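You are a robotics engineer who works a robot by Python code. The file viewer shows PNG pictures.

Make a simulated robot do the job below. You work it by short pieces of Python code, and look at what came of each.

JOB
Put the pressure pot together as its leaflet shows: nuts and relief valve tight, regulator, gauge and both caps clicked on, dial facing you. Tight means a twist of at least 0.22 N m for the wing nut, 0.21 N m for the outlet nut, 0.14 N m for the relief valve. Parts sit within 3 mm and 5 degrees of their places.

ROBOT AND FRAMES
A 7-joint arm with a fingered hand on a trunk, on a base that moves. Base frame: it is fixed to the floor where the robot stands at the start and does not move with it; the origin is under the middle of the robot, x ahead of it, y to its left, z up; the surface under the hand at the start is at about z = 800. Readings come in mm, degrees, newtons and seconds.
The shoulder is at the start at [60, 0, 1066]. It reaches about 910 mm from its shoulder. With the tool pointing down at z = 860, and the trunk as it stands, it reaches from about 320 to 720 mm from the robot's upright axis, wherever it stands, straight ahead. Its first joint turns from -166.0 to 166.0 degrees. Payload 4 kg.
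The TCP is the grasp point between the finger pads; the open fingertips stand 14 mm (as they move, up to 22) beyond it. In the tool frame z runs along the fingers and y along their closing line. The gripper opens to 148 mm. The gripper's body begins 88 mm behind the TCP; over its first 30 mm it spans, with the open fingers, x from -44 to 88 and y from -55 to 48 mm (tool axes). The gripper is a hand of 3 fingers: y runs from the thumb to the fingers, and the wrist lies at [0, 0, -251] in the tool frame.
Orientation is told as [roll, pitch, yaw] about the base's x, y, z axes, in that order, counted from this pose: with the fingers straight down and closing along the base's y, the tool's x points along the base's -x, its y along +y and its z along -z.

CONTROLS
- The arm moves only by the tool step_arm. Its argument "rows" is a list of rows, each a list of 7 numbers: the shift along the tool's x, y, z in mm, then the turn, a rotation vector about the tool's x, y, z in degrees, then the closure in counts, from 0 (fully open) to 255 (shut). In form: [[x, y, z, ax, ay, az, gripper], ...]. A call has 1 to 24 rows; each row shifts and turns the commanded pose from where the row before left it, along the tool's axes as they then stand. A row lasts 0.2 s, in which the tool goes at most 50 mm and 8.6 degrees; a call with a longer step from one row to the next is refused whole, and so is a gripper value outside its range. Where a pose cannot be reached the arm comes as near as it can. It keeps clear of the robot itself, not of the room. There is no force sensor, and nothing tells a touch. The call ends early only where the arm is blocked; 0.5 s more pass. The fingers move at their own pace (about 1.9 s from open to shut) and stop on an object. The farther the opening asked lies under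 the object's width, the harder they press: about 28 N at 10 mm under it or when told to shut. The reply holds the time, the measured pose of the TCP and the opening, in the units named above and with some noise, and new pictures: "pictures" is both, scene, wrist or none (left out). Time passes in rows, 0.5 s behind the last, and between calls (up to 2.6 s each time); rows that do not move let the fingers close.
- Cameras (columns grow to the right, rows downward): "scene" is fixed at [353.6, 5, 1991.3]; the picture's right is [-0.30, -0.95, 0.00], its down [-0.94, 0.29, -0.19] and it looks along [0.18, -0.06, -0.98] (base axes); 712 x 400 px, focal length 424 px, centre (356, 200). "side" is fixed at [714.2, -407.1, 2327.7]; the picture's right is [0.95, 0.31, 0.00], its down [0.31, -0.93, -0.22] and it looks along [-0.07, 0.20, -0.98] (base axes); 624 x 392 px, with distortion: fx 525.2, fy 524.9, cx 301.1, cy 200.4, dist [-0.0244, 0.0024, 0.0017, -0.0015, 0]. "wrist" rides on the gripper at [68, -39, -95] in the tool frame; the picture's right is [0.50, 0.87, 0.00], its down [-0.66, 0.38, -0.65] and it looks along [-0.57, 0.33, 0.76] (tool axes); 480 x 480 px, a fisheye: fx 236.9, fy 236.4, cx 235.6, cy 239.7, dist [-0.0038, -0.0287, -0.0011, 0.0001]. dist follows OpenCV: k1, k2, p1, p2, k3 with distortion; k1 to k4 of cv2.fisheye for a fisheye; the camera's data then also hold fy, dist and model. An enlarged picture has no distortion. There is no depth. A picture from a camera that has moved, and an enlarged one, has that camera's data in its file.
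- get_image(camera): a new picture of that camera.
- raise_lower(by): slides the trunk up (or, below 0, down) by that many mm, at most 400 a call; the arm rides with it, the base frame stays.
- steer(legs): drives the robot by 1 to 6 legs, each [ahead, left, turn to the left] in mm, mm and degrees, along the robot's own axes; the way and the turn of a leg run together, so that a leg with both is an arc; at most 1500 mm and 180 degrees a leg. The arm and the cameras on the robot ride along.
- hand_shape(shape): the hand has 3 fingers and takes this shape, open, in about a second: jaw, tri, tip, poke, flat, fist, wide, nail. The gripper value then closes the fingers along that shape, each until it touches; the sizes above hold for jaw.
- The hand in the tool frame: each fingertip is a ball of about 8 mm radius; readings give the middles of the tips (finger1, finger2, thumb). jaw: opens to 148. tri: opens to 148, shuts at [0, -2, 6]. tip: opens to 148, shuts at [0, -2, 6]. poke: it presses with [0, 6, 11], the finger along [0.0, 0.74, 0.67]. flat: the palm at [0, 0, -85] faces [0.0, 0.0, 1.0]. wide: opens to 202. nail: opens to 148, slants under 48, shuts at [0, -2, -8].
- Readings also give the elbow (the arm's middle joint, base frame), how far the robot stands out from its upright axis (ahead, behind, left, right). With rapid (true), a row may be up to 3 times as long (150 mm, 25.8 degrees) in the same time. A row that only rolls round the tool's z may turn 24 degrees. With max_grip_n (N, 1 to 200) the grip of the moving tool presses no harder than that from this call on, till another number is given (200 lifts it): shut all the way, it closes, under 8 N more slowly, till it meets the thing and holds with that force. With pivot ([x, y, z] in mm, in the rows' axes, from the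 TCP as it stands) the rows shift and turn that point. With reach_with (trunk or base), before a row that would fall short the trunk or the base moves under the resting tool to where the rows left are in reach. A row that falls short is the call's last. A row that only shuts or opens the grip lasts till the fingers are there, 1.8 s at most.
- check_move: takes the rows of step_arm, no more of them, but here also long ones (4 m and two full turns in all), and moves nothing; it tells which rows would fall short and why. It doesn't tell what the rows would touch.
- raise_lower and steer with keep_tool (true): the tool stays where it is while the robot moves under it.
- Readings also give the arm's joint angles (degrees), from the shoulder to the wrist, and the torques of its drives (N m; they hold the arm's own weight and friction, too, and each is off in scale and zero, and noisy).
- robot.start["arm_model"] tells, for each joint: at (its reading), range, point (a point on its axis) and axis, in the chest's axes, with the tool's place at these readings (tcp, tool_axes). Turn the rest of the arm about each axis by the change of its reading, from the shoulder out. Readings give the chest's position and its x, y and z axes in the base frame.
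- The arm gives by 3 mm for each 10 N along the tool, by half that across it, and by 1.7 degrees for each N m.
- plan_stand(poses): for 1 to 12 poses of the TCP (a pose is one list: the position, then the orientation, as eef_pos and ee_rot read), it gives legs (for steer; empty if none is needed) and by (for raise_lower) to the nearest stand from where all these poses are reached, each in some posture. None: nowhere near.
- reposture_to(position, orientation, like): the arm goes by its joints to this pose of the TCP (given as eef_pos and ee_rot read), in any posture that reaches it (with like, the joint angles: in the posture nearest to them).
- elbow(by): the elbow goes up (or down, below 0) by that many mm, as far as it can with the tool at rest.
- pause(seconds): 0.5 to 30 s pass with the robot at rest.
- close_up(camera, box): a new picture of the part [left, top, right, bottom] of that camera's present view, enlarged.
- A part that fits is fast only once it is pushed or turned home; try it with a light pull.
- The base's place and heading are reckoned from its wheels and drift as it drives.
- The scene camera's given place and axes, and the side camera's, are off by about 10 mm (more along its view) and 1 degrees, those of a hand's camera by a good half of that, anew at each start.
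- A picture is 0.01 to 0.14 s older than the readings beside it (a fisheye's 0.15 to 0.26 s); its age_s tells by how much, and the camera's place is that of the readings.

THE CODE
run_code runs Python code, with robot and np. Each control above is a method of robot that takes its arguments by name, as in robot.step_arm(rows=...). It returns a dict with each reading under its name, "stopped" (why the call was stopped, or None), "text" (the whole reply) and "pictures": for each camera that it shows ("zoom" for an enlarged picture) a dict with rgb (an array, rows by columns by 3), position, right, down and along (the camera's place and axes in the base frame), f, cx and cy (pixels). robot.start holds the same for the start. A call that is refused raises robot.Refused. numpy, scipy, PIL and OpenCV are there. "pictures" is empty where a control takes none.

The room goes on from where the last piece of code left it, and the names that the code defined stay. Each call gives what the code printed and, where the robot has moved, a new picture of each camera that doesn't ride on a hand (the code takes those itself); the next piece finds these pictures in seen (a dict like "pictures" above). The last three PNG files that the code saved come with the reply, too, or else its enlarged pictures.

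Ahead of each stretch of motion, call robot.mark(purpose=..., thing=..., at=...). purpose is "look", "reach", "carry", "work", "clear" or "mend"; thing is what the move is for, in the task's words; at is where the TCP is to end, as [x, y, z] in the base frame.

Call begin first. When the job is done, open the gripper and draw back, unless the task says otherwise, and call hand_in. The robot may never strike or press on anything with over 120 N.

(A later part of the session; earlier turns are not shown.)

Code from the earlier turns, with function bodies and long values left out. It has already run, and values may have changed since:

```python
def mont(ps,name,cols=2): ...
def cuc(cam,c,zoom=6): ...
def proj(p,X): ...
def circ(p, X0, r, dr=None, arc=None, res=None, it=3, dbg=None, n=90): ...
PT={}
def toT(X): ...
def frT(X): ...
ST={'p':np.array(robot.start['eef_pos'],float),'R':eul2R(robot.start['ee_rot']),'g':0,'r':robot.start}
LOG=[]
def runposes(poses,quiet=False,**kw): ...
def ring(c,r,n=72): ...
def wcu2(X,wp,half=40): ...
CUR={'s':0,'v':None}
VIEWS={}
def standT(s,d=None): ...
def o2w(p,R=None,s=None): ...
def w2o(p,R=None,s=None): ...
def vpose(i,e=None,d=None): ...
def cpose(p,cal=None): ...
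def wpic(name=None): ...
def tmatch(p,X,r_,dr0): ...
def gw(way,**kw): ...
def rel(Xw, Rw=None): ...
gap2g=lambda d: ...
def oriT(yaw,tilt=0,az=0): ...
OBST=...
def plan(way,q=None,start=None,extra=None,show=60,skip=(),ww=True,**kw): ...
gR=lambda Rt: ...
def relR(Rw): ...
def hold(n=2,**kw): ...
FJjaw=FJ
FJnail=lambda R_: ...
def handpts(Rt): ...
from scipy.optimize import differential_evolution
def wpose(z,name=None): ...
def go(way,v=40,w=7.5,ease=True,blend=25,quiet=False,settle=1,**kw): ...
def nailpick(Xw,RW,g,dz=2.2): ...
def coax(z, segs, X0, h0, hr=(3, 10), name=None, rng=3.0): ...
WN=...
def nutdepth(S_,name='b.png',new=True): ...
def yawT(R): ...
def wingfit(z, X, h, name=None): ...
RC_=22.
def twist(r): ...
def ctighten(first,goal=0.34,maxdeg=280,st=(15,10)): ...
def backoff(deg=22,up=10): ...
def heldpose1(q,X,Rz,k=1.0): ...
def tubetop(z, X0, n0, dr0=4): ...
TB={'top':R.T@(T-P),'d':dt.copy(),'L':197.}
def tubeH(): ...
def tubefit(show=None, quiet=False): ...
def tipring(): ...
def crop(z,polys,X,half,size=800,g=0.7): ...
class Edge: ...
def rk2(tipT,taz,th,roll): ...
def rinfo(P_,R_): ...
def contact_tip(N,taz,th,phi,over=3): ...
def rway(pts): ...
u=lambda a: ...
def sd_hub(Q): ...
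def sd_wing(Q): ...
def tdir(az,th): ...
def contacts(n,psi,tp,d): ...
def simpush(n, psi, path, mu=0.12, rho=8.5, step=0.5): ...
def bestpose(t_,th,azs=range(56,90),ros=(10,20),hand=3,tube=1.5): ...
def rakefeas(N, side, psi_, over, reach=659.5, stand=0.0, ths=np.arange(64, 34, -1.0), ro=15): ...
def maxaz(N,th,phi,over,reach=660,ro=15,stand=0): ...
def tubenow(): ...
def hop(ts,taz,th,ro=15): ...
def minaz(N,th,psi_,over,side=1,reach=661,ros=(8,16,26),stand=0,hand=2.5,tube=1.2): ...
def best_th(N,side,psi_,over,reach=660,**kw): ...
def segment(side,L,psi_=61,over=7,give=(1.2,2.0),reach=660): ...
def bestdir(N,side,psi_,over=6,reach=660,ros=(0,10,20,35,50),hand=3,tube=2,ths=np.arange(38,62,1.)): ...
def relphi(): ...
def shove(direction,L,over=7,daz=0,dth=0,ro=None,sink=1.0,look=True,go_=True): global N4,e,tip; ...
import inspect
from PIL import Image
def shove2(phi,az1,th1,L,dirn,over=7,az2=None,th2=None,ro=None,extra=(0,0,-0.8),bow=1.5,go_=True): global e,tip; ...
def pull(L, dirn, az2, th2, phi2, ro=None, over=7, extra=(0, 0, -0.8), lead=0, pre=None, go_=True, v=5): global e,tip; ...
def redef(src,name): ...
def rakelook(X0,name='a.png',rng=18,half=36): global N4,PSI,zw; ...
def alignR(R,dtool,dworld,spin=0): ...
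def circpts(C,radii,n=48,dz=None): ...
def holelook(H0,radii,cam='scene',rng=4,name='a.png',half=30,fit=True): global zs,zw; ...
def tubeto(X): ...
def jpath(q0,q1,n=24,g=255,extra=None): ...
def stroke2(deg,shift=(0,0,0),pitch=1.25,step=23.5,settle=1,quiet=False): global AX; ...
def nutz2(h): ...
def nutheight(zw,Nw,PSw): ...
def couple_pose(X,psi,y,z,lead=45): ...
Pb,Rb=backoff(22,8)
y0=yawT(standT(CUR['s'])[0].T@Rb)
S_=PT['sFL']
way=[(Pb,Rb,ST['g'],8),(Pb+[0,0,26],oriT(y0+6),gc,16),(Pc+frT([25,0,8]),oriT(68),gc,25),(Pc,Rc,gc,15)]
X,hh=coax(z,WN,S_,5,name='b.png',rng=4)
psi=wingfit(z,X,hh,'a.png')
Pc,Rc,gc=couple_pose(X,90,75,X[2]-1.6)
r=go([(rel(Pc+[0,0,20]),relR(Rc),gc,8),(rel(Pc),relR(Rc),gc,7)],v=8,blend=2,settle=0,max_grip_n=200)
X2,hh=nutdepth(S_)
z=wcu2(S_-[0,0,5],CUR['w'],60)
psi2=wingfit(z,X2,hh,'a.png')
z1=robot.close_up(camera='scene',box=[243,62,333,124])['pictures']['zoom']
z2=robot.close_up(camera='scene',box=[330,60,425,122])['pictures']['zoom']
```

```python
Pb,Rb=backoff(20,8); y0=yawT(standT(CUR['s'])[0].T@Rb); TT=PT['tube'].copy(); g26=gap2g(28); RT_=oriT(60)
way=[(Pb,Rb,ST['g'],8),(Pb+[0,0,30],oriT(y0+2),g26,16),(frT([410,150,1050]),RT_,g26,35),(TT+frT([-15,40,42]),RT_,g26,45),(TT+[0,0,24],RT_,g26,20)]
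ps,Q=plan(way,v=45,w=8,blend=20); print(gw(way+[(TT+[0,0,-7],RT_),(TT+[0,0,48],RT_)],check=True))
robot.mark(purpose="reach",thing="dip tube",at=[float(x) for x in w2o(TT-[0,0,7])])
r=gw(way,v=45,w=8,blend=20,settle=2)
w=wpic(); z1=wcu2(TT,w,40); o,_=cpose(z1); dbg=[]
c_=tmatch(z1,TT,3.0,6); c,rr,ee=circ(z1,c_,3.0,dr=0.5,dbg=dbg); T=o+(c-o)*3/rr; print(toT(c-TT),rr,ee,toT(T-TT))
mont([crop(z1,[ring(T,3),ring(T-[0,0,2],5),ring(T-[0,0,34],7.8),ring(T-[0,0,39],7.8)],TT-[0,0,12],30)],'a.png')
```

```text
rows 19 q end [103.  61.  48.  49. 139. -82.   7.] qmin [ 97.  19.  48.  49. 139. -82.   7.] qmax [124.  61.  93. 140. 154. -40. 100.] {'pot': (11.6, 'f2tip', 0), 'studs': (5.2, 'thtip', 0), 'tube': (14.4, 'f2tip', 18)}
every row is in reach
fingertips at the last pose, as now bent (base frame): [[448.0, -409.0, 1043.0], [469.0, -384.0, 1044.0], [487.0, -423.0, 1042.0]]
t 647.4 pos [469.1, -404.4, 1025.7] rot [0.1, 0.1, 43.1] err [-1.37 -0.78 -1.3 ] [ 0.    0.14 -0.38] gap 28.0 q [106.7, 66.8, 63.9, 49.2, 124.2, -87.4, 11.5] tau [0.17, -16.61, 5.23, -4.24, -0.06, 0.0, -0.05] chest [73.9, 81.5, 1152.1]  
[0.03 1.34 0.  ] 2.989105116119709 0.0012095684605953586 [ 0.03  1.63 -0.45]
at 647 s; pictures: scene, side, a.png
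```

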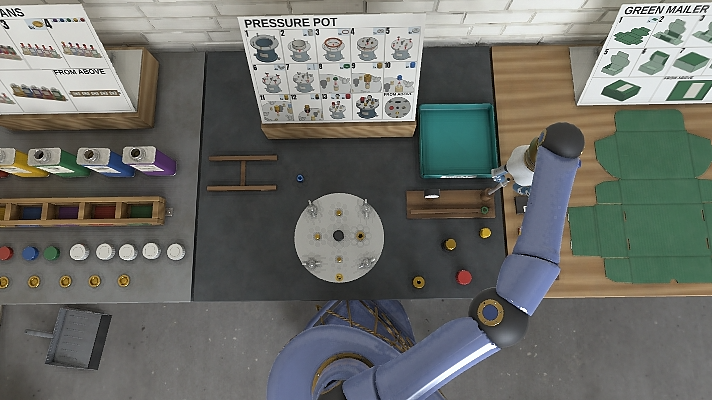

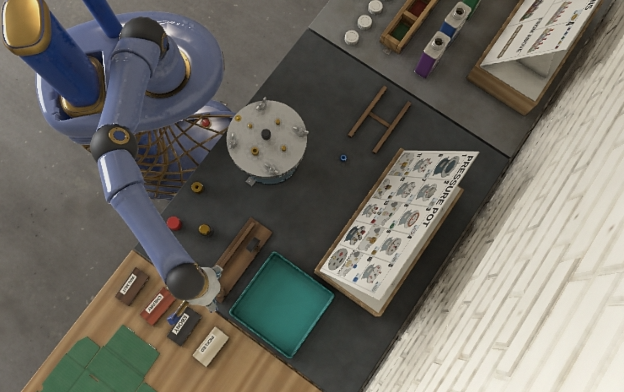

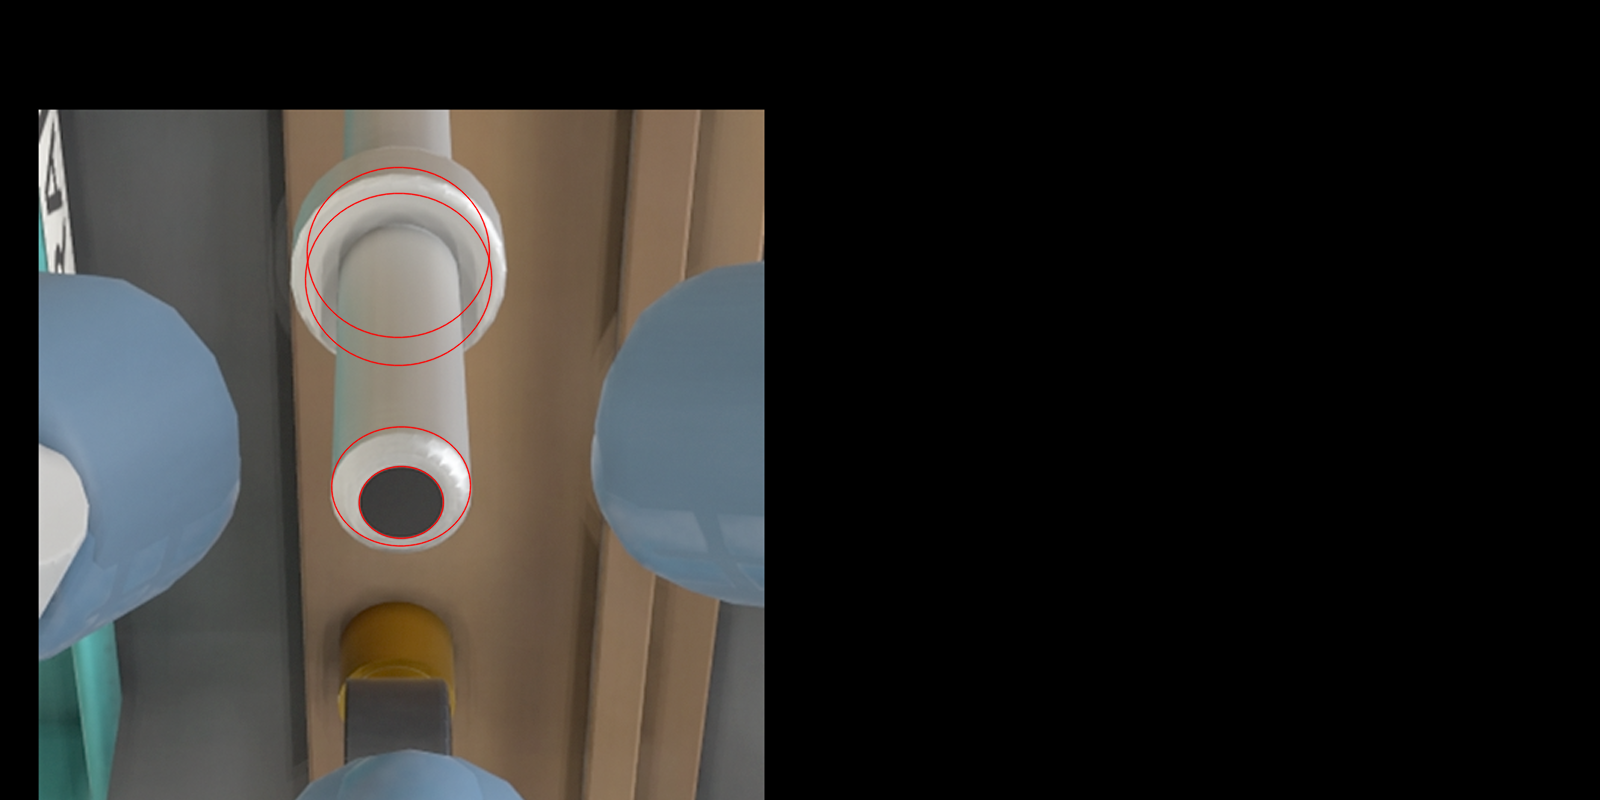

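```python
Rr=relR(RT_)
r=go([(rel(T+[0,0,14]),Rr,g26,8),(rel(T+[0,0,-8]),Rr,g26,8)],v=8,blend=2,settle=1,quiet=True)
r=runposes([(ST['p'].copy(),ST['R'].copy(),255)],max_grip_n=18); print(r['fingertips'])
OBST.pop('tube',None); PP=PT['P']
robot.mark(purpose="carry",thing="dip tube",at=[float(x) for x in w2o(PP+[0,0,31])])
P,R=o2w(ST['p'],ST['R']); TB.update(top=np.array([0,0,-8.]),d=np.array([0,0,1.]))
way=[(P+[0,0,20],R,255,8),(P+[0,0,58],R,255,12),(frT([540,-190,1130]),R,255,35),(frT([480,-40,1205]),R,255,40),(PP+frT([4,-25,212]),R,255,30),(PP+[0,0,190+14],R,255,12)]
ps,Q=plan(way,extra=tubeH(),v=35,w=8,blend=12,skip=('sock',)); print(gw(way,check=True))
```

```text
t 650.0 pos [473.5, -401.1, 993.2] rot [0.1, 0.1, 43.8] err [ 1.18  0.17 -2.65] [ 0.01  0.28 -0.06] gap 5.4 q [107.4, 68.5, 63.1, 52.3, 123.3, -83.8, 12.6] tau [0.45, -16.87, 5.62, -4.22, -0.06, 0.1, -0.01] chest [73.9, 81.4, 1152.1]  
[[8.7, 5.0, 6.0], [-9.4, 5.5, 6.2], [-0.2, -8.4, 6.2]]
rows 21 q end [140.  16. 101. 108. 164. -76.  41.] qmin [105.  16.  59.  47. 124. -88.   9.] qmax [140.  68. 101. 108. 164. -76.  41.] {'table': (10.4, 'held', 0), 'pot': (13.5, 'held', 20), 'tray': (47.6, 'held', 0), 'studs': (57.9, 'held', 18), 'holder': (4.3, 'held', 0)}
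every row is in reach
fingertips at the last pose, as now bent (base frame): [[439.0, -27.0, 1176.0], [452.0, -13.0, 1176.0], [455.0, -31.0, 1176.0]]
at 650 s; pictures: scene, side
```

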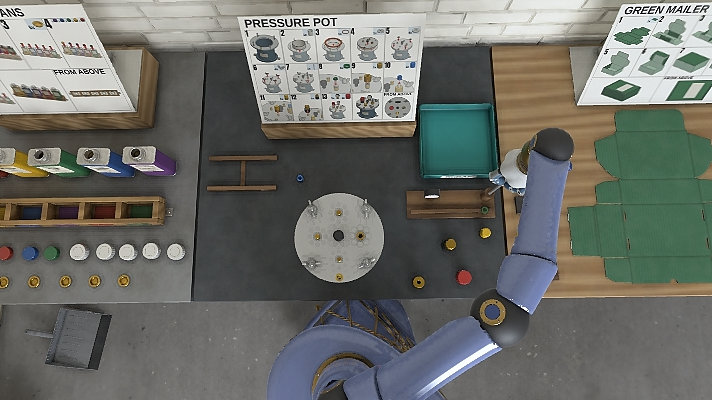

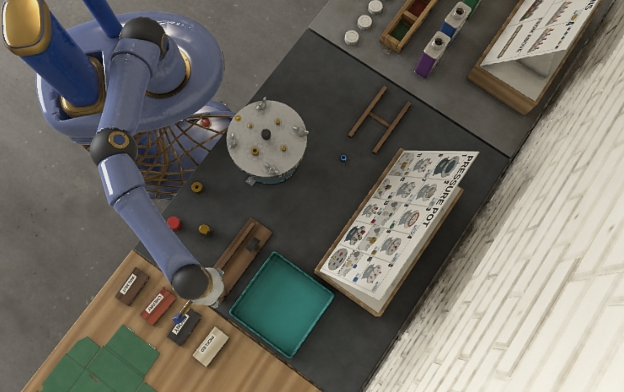

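```python
r=gw(way,v=35,w=8,blend=12,settle=2)
H,tip=holelook(PP,[5.53,9.45],cam='side',rng=3,half=24)
```

```text
t 654.9 pos [450.2, -23.9, 1184.0] rot [0.3, -0.2, 43.7] err [ 0.26 -0.12  0.18] [ 0.36  0.2  -0.16] gap 5.7 q [129.3, 33.4, 105.4, 107.5, 148.0, -83.6, 57.7] tau [0.49, -5.34, 4.66, -6.7, 0.02, 0.0, -0.07] chest [72.7, 81.1, 1153.3]  
hole [446.  105.5 979.8] tip rel [ 0.54 -1.66 15.64] tube dir [ 0.   -0.01 -1.  ] e [-0.1 -2.4  1.8] gamma 1.2
at 655 s; pictures: scene, side, a.png
```

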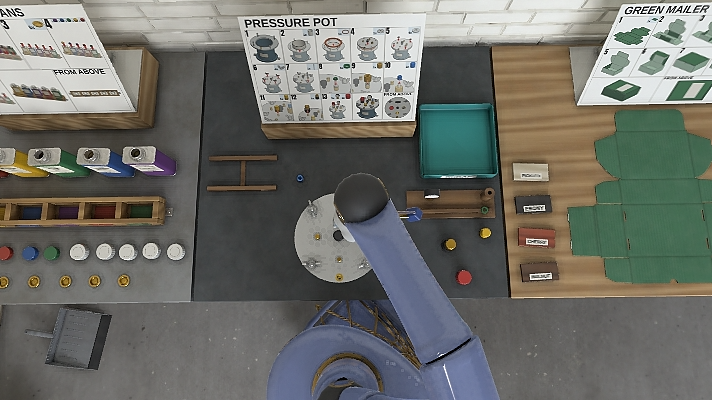

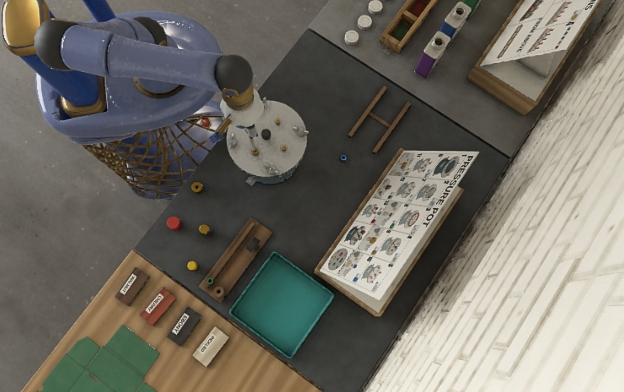

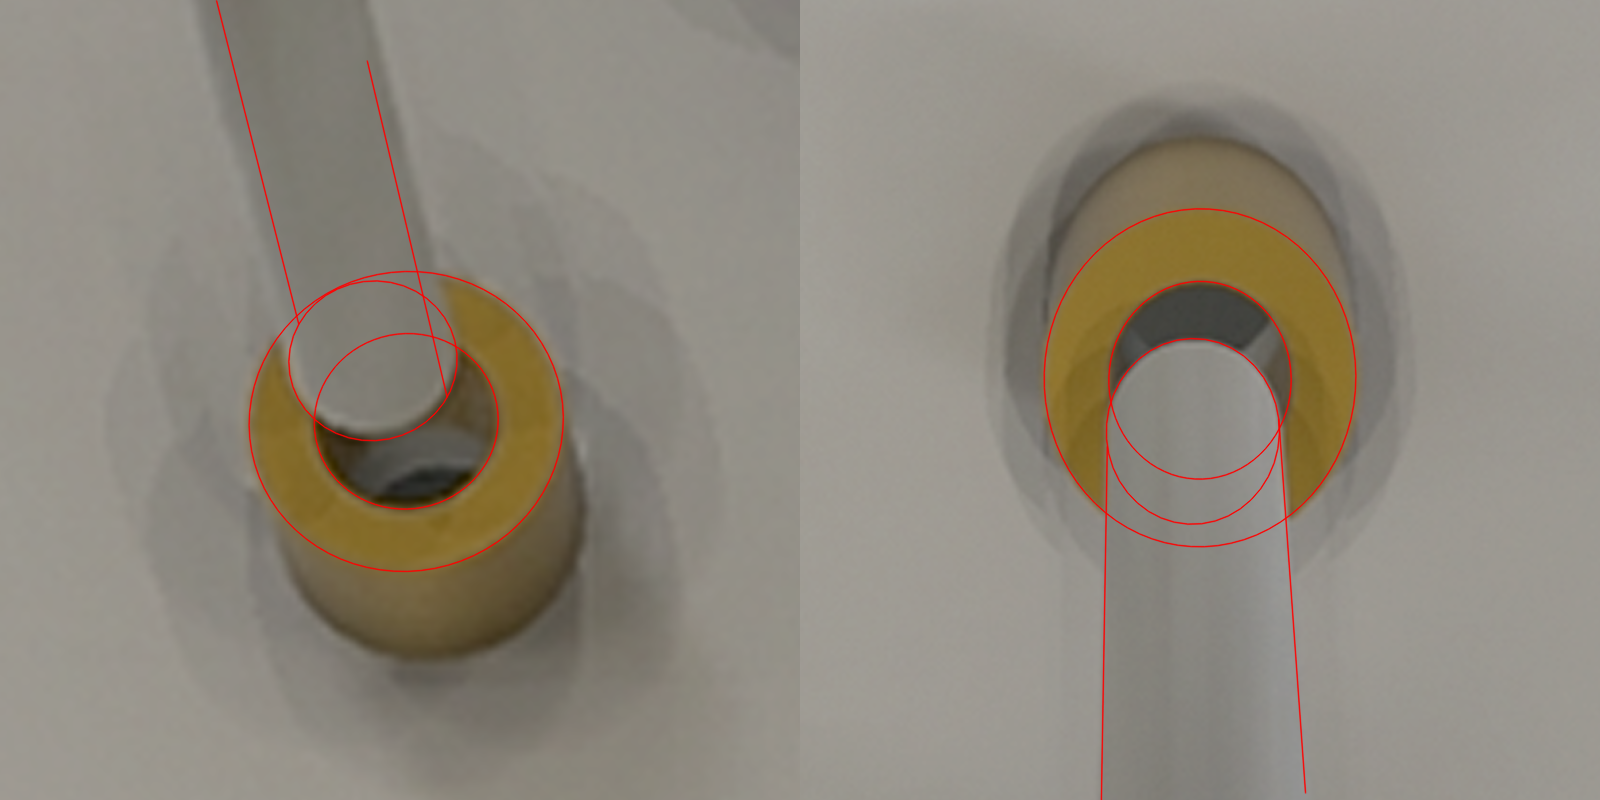

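```python
PH=H.copy()
r=go([(*tubeto(PH+[0,0,8]),255,6),(*tubeto(PH+[0,0,2.5]),255,4)],v=6,blend=2,settle=2,quiet=True)
H,tip=holelook(PH,[5.53,9.45],cam='side',fit=False,half=24)
```

```text
hole [446.  105.5 979.8] tip rel [ 2.88 -2.64  5.36] tube dir [ 0.02 -0.01 -1.  ] e [ 1.2 -2.3  6. ] gamma 1.6
at 657 s; pictures: scene, side, a.png
```

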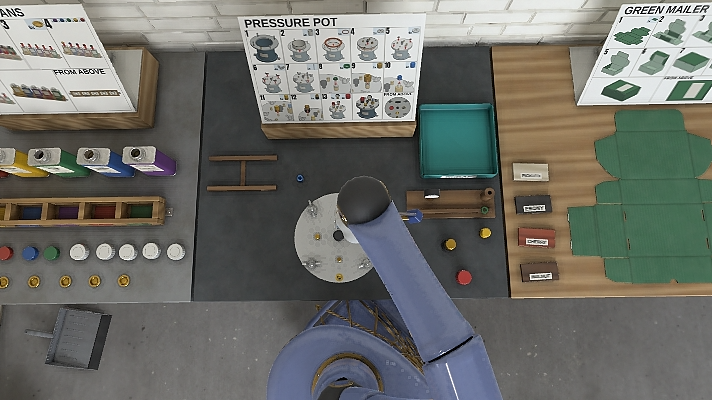

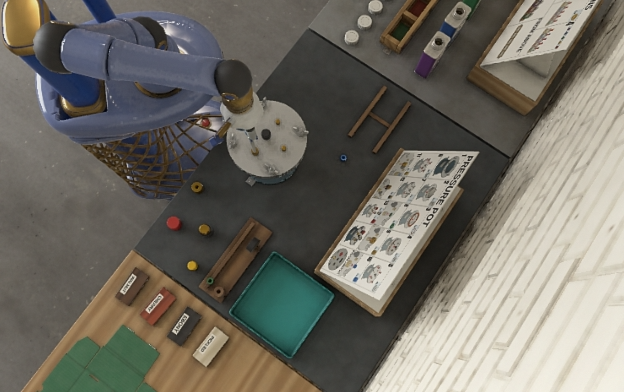

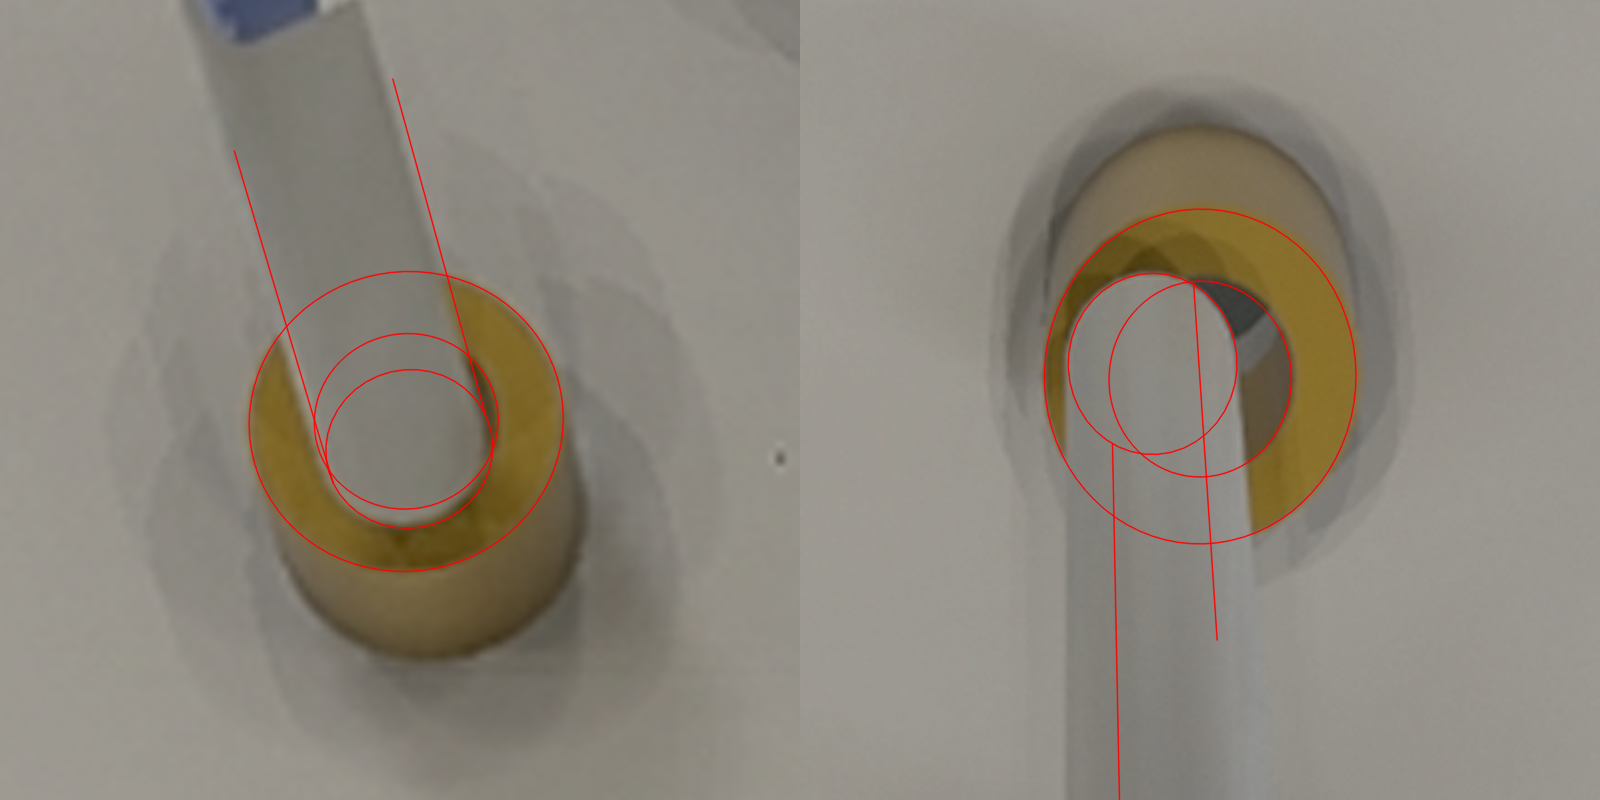

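```python
def tipoff(PH,zrel,radii=(5.53,9.45),name='a.png'):
    # level offset of the tube's tip from the hole, from the wrist camera alone, the tip being zrel over the hole
    wpic(); tip=tubefit(quiet=True); zw=wcu2(PH,CUR['w'],35); Ew=Edge(zw,1.2); H0=np.array([PH[0],PH[1],tip[2]-zrel])
    q=differential_evolution(lambda q:-Ew.sc(*circpts(H0+[q[0],q[1],0],radii)),[(-6,6)]*2,popsize=25,maxiter=50,tol=1e-3,seed=1,polish=False).x; H=H0+[q[0],q[1],0]
    zs=cuc('side',proj(dict(seen['side']),PH)[0],6); print('tip rel',toT(tip-H).round(2),'tip z read',tip[2].round(1),'dir',toT(vpose(CUR['v'])[1]@TB['d']).round(3))
    mont([crop(zs,[],PH+[0,0,4],24),crop(zw,[ring(H,r_) for r_ in radii]+tipring(),H+[0,0,4],24)],name); return tip-H
r=go([(ST['p']+standT(CUR['s'])[0].T@frT([-2.9,1.8,0]),None,255,2)],v=2,settle=2)
d_=tipoff(PH,2.3)
```

```text
t 657.9 pos [446.8, -23.5, 1170.3] rot [0.4, -0.7, 43.7] err [-0.42 -1.19 -0.34] [-0.08  0.03 -0.16] gap 7.2 q [130.2, 34.3, 105.4, 110.1, 147.5, -81.4, 58.2] tau [0.06, -5.41, 4.73, -6.6, 0.0, -0.01, -0.04] chest [72.7, 81.3, 1153.3]  
tip rel [-0.28 -0.73  2.3 ] tip z read 980.6 dir [ 0.02 -0.01 -1.  ]
at 658 s; pictures: scene, side, a.png
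```

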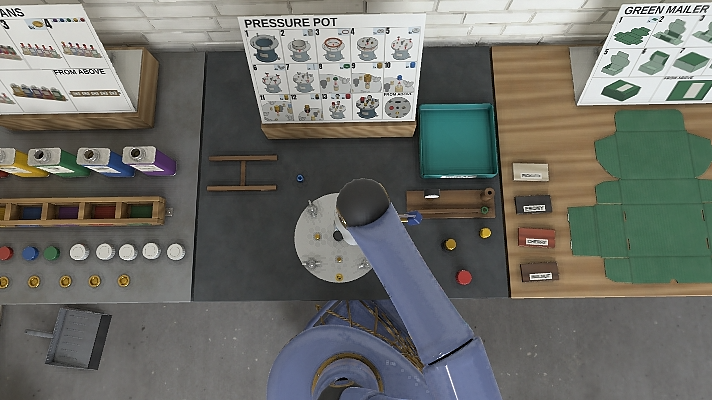

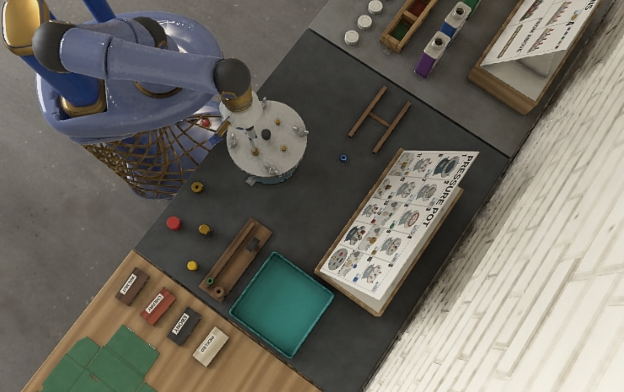

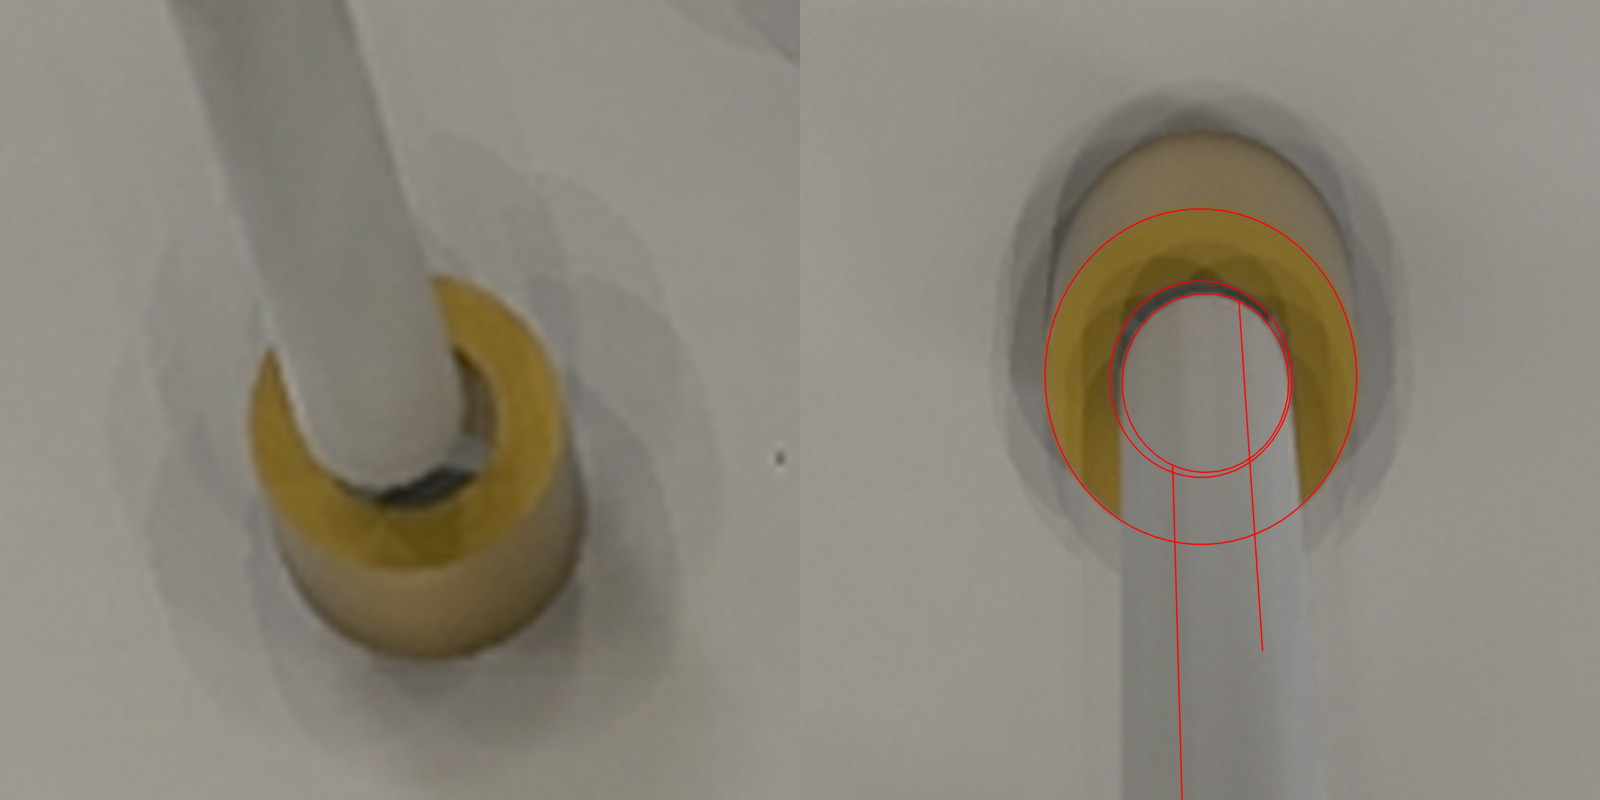

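```python
Rs=standT(CUR['s'])[0].T; p0=ST['p']+Rs@frT([0.6,0.9,0])
r=go([(p0+[0,0,-0.5],None,255,1),(p0+[0,0,-10],None,255,2.5)],v=2.5,blend=0.2,settle=2)
d_=tipoff(PH,-7.5); print(TB['top'])
```

```text
t 659.6 pos [446.1, -22.4, 1158.5] rot [0.4, -0.7, 43.7] err [-1.95 -0.78 -2.14] [-0.08  0.03 -0.16] gap 6.3 q [129.5, 34.5, 104.1, 111.4, 146.9, -79.8, 58.7] tau [0.23, -5.66, 4.75, -6.23, -0.01, 0.08, -0.02] chest [72.7, 81.3, 1153.3]  
tip rel [-0.    1.03 -7.5 ] tip z read 969.0 dir [ 0.02 -0.   -1.  ]
[-3.16  1.98 -8.45]
at 665 s; pictures: scene, side, a.png
```

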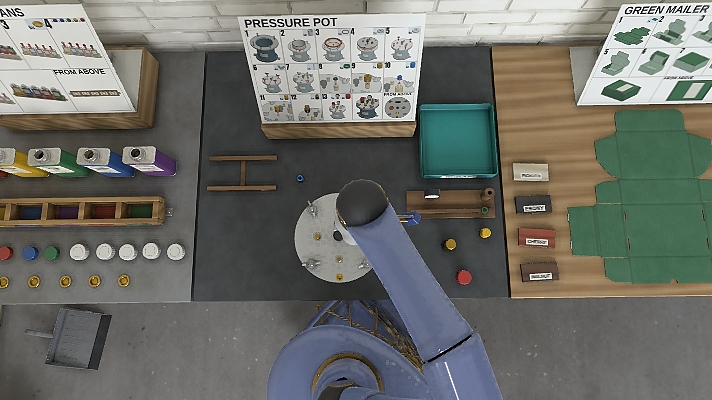

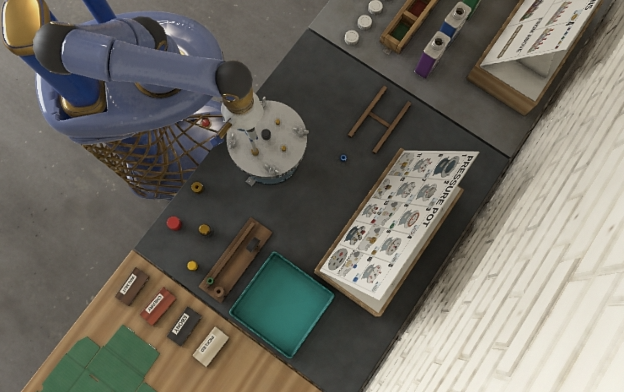

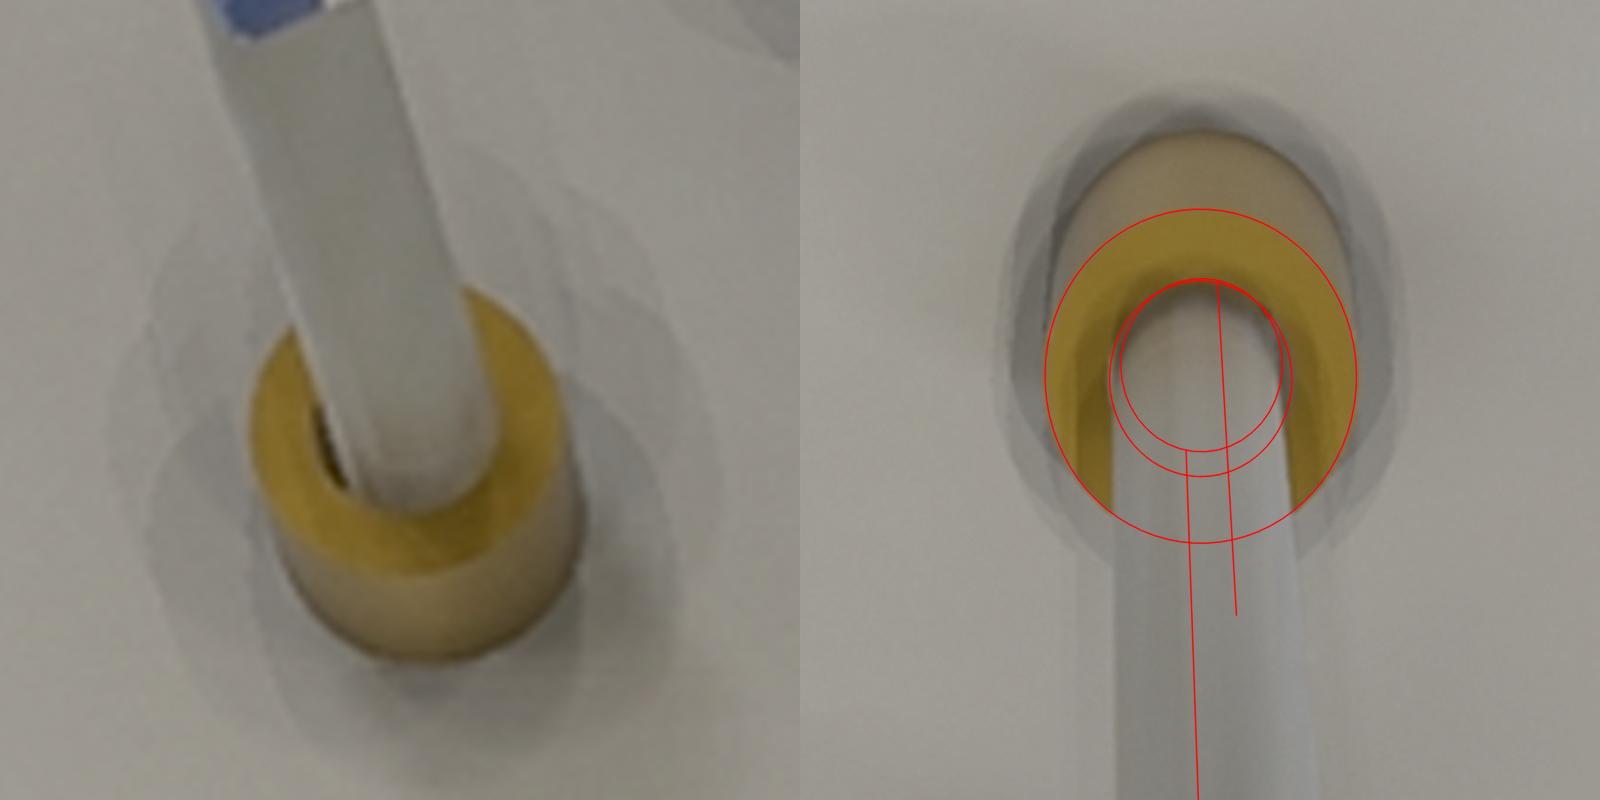

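```python
p0=ST['p'].copy()
r=go([(p0+Rs@frT([0.6,-0.1,-24]),None,255,6),(p0+Rs@frT([2.8,-0.4,-126]),None,255,16)],v=12,blend=4,settle=2); print(twist(r))
w=wpic(); P,R=vpose(CUR['v']); z1=wcu2(P+[0,0,-20],w,70)
mont([crop(z1,[ring(PH,9.45),ring(P+[0,0,8],3),ring(P+[0,0,8-34],9),ring(P+[0,0,8-39],9)],P+[0,0,-20],42)],'a.png')
```

```text
t 670.7 pos [449.2, -23.4, 1033.4] rot [0.4, -0.7, 43.7] err [-1.42 -0.6  -1.24] [-0.08  0.03 -0.16] gap 6.3 q [119.1, 38.2, 85.8, 124.2, 136.2, -61.0, 65.2] tau [0.79, -7.72, 5.61, -5.02, 0.01, 0.1, -0.01] chest [72.7, 81.3, 1153.3]  
(np.float64(-0.033467568404693435), array([0.3 , 0.13]))
at 671 s; pictures: scene, side, a.png
```

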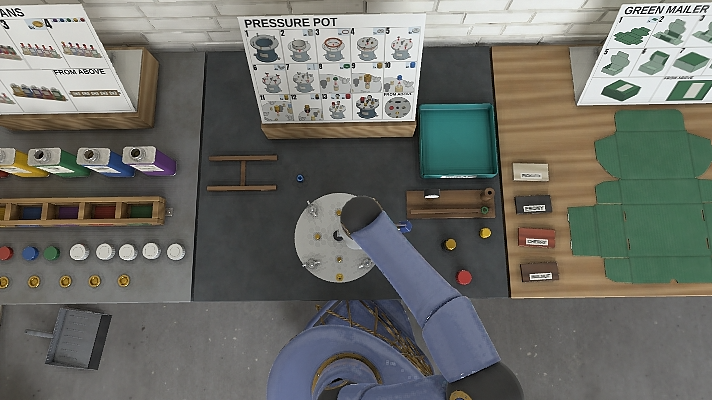

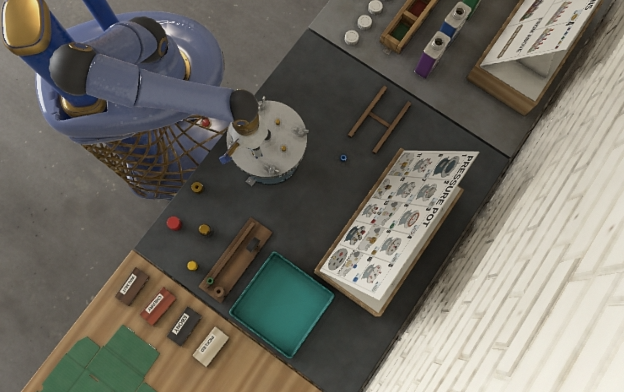

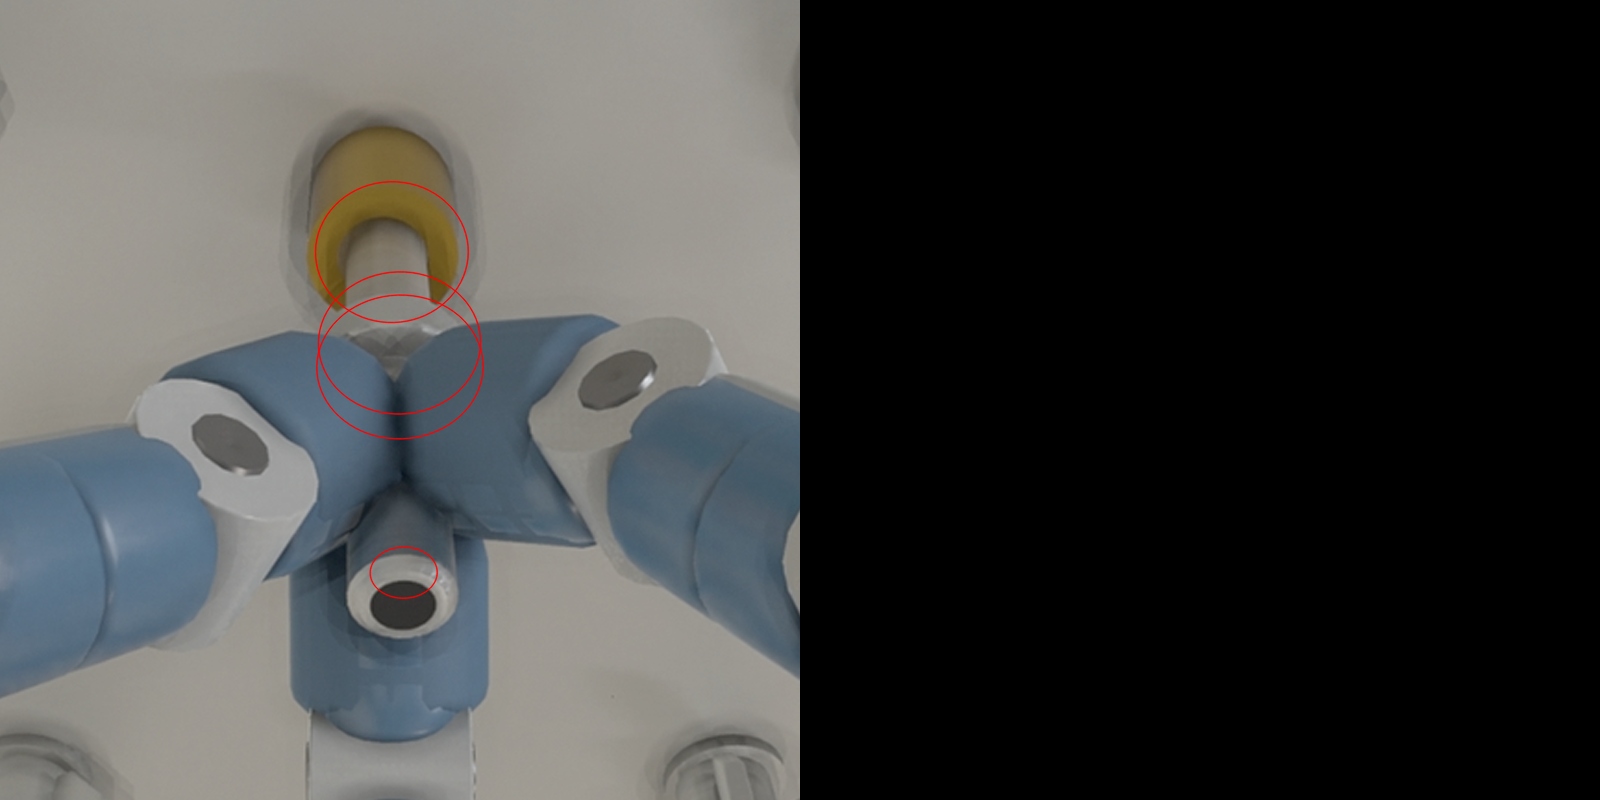

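```python
zw=wcu2(PH,w,35); Ew=Edge(zw,1.2); t=np.radians(np.linspace(-100,100,30))+np.arctan2(*(Ew.o-PH)[1::-1]); U=np.stack([np.cos(t),np.sin(t),0*t],1); Tn=np.stack([-np.sin(t),np.cos(t),0*t],1)
q=differential_evolution(lambda q:-Ew.sc(np.vstack([PH+[q[0],q[1],0]+9.45*U,PH+[q[0],q[1],0]+5.53*U]),np.vstack([Tn,Tn])),[(-3,3)]*2,seed=1,polish=False).x
Hv=PH+[q[0],q[1],0]; top=P+R@TB['top']; print(toT(Hv-PH),toT(top-Hv))
dxy=np.clip((Hv-top)[:2],-1.5,1.5); p0=ST['p'].copy(); sh=Rs@np.array([dxy[0],dxy[1],0])
r=go([(p0+0.8*sh+[0,0,-18],None,255,8),(p0+sh+[0,0,-24.5],None,255,3)],v=8,blend=1,settle=1); print(r['fingertips'])
robot.mark(purpose="clear",thing="dip tube",at=[float(x) for x in ST['p']+[0,0,35]])
r=runposes([(ST['p'].copy(),ST['R'].copy(),gap2g(31))],quiet=True); r=hold(1)
w=wpic(); P,R=vpose(CUR['v']); z1=wcu2(P+[0,0,-15],w,60); o,_=cpose(z1); c,rr=tubetop(z1,P+R@TB['top'],np.array([0,0,-1.])); T=o+(c-o)*3/rr; print(toT(T),rr)
mont([crop(z1,[ring(T,3),ring(T-[0,0,34],9),ring(T-[0,0,39],9.45),ring(T-[0,0,57.5],9.45)],P+[0,0,-15],36)],'a.png')
```

```text
[1.03 0.61 0.  ] [-1.9   2.41 62.08]
t 672.2 pos [451.0, -23.0, 1008.4] rot [0.4, -0.7, 43.8] err [-0.74  1.29 -1.74] [-0.08  0.03 -0.06] gap 6.3 q [116.0, 39.5, 81.1, 125.5, 133.2, -57.7, 67.0] tau [0.77, -8.08, 5.43, -4.84, 0.1, -0.01, -0.05] chest [72.7, 81.3, 1153.4]  
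[[7.1, 4.2, 4.9], [-8.3, 3.7, 4.2], [0.1, -8.0, 4.3]]
t 673.9 pos [451.0, -23.0, 1008.5] rot [0.4, -0.7, 43.7] err [-0.74  1.29 -1.64] [-0.08  0.03 -0.16] gap 30.0 q [116.0, 39.4, 81.2, 125.5, 133.2, -57.7, 67.0] tau [0.34, -7.76, 5.12, -4.86, 0.01, 0.0, -0.03] chest [72.7, 81.3, 1153.3]  
[ 447.3   110.07 1016.44] 2.9818764304696073
at 674 s; pictures: scene, side, a.png
```

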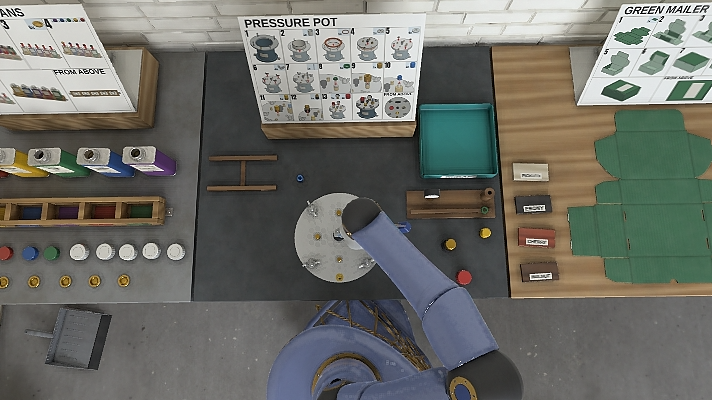

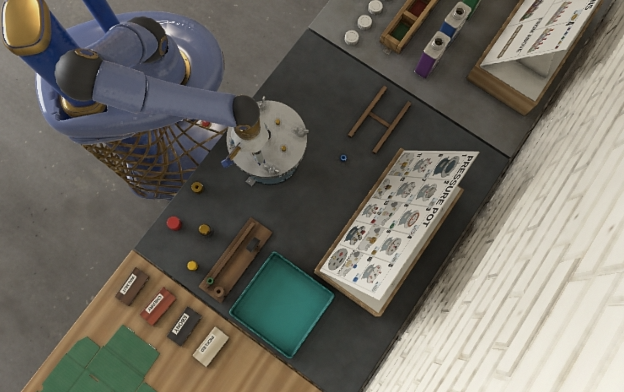

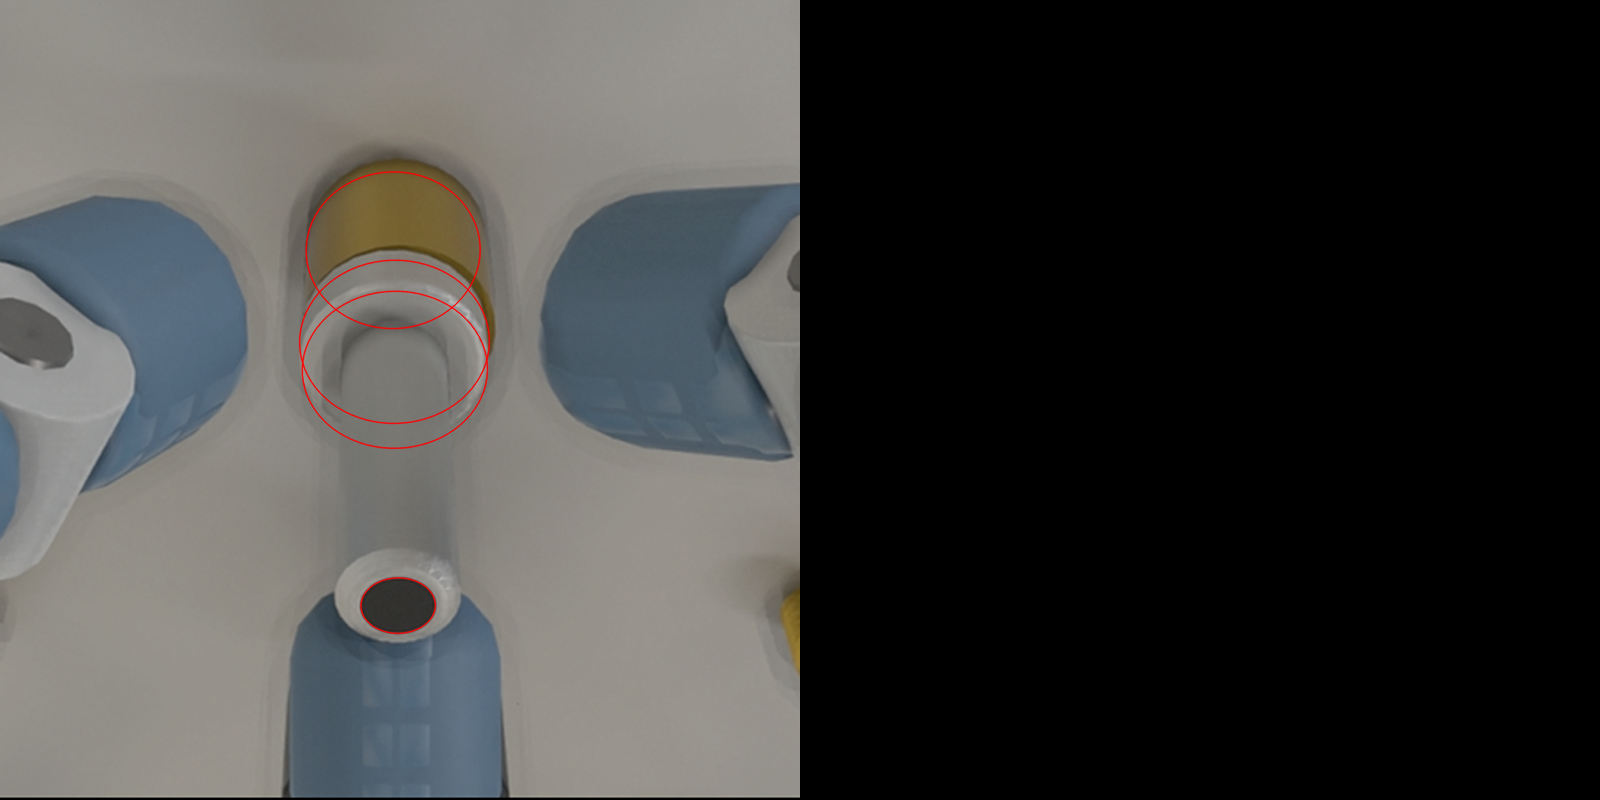

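```python
PT['tubetop']=np.array([PH[0],PH[1],1018.8]); OBST['tube']=lambda X:np.hypot(np.maximum(np.hypot(X[:,0]-446,X[:,1]-105.3)-5,0),np.maximum(X[:,2]-1019,0))
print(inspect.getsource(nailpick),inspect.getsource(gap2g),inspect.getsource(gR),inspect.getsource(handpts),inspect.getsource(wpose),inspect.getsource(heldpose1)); print(FJnail,FJjaw); print(toT(PT['gr']))
GR=PT['gr']; zs=cuc('side',proj(dict(seen['side']),GR)[0],6); zc=cuc('scene',proj(dict(seen['scene']),GR)[0],6)
for z_ in (zs,zc):
    c_,rr,ee=circ(z_,tmatch(z_,GR,5.35,4),5.35,dr=0.6); print(toT(c_),rr,ee)
mont([crop(z_,[ring(GR,9),ring(GR,5.35)],GR,45) for z_ in (zs,zc)],'a.png')
for L_ in LOG:
    if L_['shape']=='nail' and L_['eef_pos'][2]<840: print(L_['clock'],toT(np.array(L_['eef_pos'])).round(1),L_['ee_rot'],L_['finger_gap'],L_['fingertips'])
```

```text
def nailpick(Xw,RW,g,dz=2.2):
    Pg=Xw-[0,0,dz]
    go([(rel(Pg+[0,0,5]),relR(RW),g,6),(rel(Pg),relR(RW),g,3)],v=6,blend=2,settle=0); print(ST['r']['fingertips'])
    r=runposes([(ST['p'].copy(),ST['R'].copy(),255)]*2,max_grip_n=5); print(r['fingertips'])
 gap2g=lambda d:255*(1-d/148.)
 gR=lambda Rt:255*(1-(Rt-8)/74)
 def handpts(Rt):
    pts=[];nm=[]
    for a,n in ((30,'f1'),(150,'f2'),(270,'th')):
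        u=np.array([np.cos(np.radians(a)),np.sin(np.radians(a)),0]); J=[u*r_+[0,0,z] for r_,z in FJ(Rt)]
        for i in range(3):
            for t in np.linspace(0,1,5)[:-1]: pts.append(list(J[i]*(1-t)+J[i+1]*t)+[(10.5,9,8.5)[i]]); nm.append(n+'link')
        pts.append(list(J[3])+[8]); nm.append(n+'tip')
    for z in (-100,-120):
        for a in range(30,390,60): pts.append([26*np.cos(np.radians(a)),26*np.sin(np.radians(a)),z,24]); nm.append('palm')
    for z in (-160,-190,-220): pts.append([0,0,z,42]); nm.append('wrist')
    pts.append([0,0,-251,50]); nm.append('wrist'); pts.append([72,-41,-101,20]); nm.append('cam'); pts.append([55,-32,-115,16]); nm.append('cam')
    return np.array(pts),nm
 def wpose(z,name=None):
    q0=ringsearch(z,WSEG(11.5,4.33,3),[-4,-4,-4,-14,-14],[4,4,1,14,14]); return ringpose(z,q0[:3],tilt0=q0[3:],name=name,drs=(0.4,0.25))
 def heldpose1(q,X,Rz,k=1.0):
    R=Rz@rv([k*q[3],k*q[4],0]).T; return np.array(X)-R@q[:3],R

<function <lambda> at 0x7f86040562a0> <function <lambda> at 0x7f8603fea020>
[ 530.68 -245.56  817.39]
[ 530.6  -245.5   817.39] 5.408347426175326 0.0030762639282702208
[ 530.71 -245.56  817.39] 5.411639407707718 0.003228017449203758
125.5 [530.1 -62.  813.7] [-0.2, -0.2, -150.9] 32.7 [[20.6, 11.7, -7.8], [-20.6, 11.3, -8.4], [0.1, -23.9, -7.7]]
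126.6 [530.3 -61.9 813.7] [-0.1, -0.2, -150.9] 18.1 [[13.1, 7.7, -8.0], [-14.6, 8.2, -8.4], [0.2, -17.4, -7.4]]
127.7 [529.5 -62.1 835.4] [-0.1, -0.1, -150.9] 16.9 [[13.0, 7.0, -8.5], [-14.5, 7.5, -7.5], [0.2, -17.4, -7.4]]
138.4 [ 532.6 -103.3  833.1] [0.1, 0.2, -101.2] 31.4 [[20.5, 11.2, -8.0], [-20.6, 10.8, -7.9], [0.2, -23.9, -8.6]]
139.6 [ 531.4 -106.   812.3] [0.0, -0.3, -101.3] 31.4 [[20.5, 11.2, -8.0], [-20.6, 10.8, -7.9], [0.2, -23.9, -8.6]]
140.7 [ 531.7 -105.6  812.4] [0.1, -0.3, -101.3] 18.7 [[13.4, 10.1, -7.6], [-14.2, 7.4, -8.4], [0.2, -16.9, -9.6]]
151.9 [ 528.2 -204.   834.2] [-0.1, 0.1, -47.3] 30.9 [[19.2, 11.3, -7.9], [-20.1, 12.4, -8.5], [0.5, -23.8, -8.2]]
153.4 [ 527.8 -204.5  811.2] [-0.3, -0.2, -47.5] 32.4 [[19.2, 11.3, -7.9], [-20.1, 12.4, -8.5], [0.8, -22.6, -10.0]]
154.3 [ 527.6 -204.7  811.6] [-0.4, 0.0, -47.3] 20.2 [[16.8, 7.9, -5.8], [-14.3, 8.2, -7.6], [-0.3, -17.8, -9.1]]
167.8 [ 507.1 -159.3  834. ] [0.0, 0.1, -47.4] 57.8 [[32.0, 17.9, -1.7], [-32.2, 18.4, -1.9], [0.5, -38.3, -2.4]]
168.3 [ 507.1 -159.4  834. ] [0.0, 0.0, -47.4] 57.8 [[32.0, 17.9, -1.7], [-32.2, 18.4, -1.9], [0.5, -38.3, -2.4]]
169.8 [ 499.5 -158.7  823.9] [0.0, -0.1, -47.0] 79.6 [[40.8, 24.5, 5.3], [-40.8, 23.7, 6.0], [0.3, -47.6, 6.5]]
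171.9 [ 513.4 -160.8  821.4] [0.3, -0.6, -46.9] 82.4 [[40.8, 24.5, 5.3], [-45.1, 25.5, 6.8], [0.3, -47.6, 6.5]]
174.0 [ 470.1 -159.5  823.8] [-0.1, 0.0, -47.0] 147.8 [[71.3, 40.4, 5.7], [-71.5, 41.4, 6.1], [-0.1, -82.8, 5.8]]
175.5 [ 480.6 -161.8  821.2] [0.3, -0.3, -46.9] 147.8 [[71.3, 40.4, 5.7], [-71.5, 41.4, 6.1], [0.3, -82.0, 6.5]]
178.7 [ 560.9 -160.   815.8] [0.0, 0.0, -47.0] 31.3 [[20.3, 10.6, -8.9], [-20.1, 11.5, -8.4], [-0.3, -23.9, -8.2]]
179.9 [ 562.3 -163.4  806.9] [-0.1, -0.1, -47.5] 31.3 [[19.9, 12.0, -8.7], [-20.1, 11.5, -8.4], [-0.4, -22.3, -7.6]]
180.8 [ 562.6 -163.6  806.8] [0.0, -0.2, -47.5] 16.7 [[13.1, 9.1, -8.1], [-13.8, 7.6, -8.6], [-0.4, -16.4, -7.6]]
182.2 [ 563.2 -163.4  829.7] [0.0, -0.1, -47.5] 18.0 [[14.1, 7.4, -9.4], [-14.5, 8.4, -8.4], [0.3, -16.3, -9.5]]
at 674 s; pictures: a.png
```

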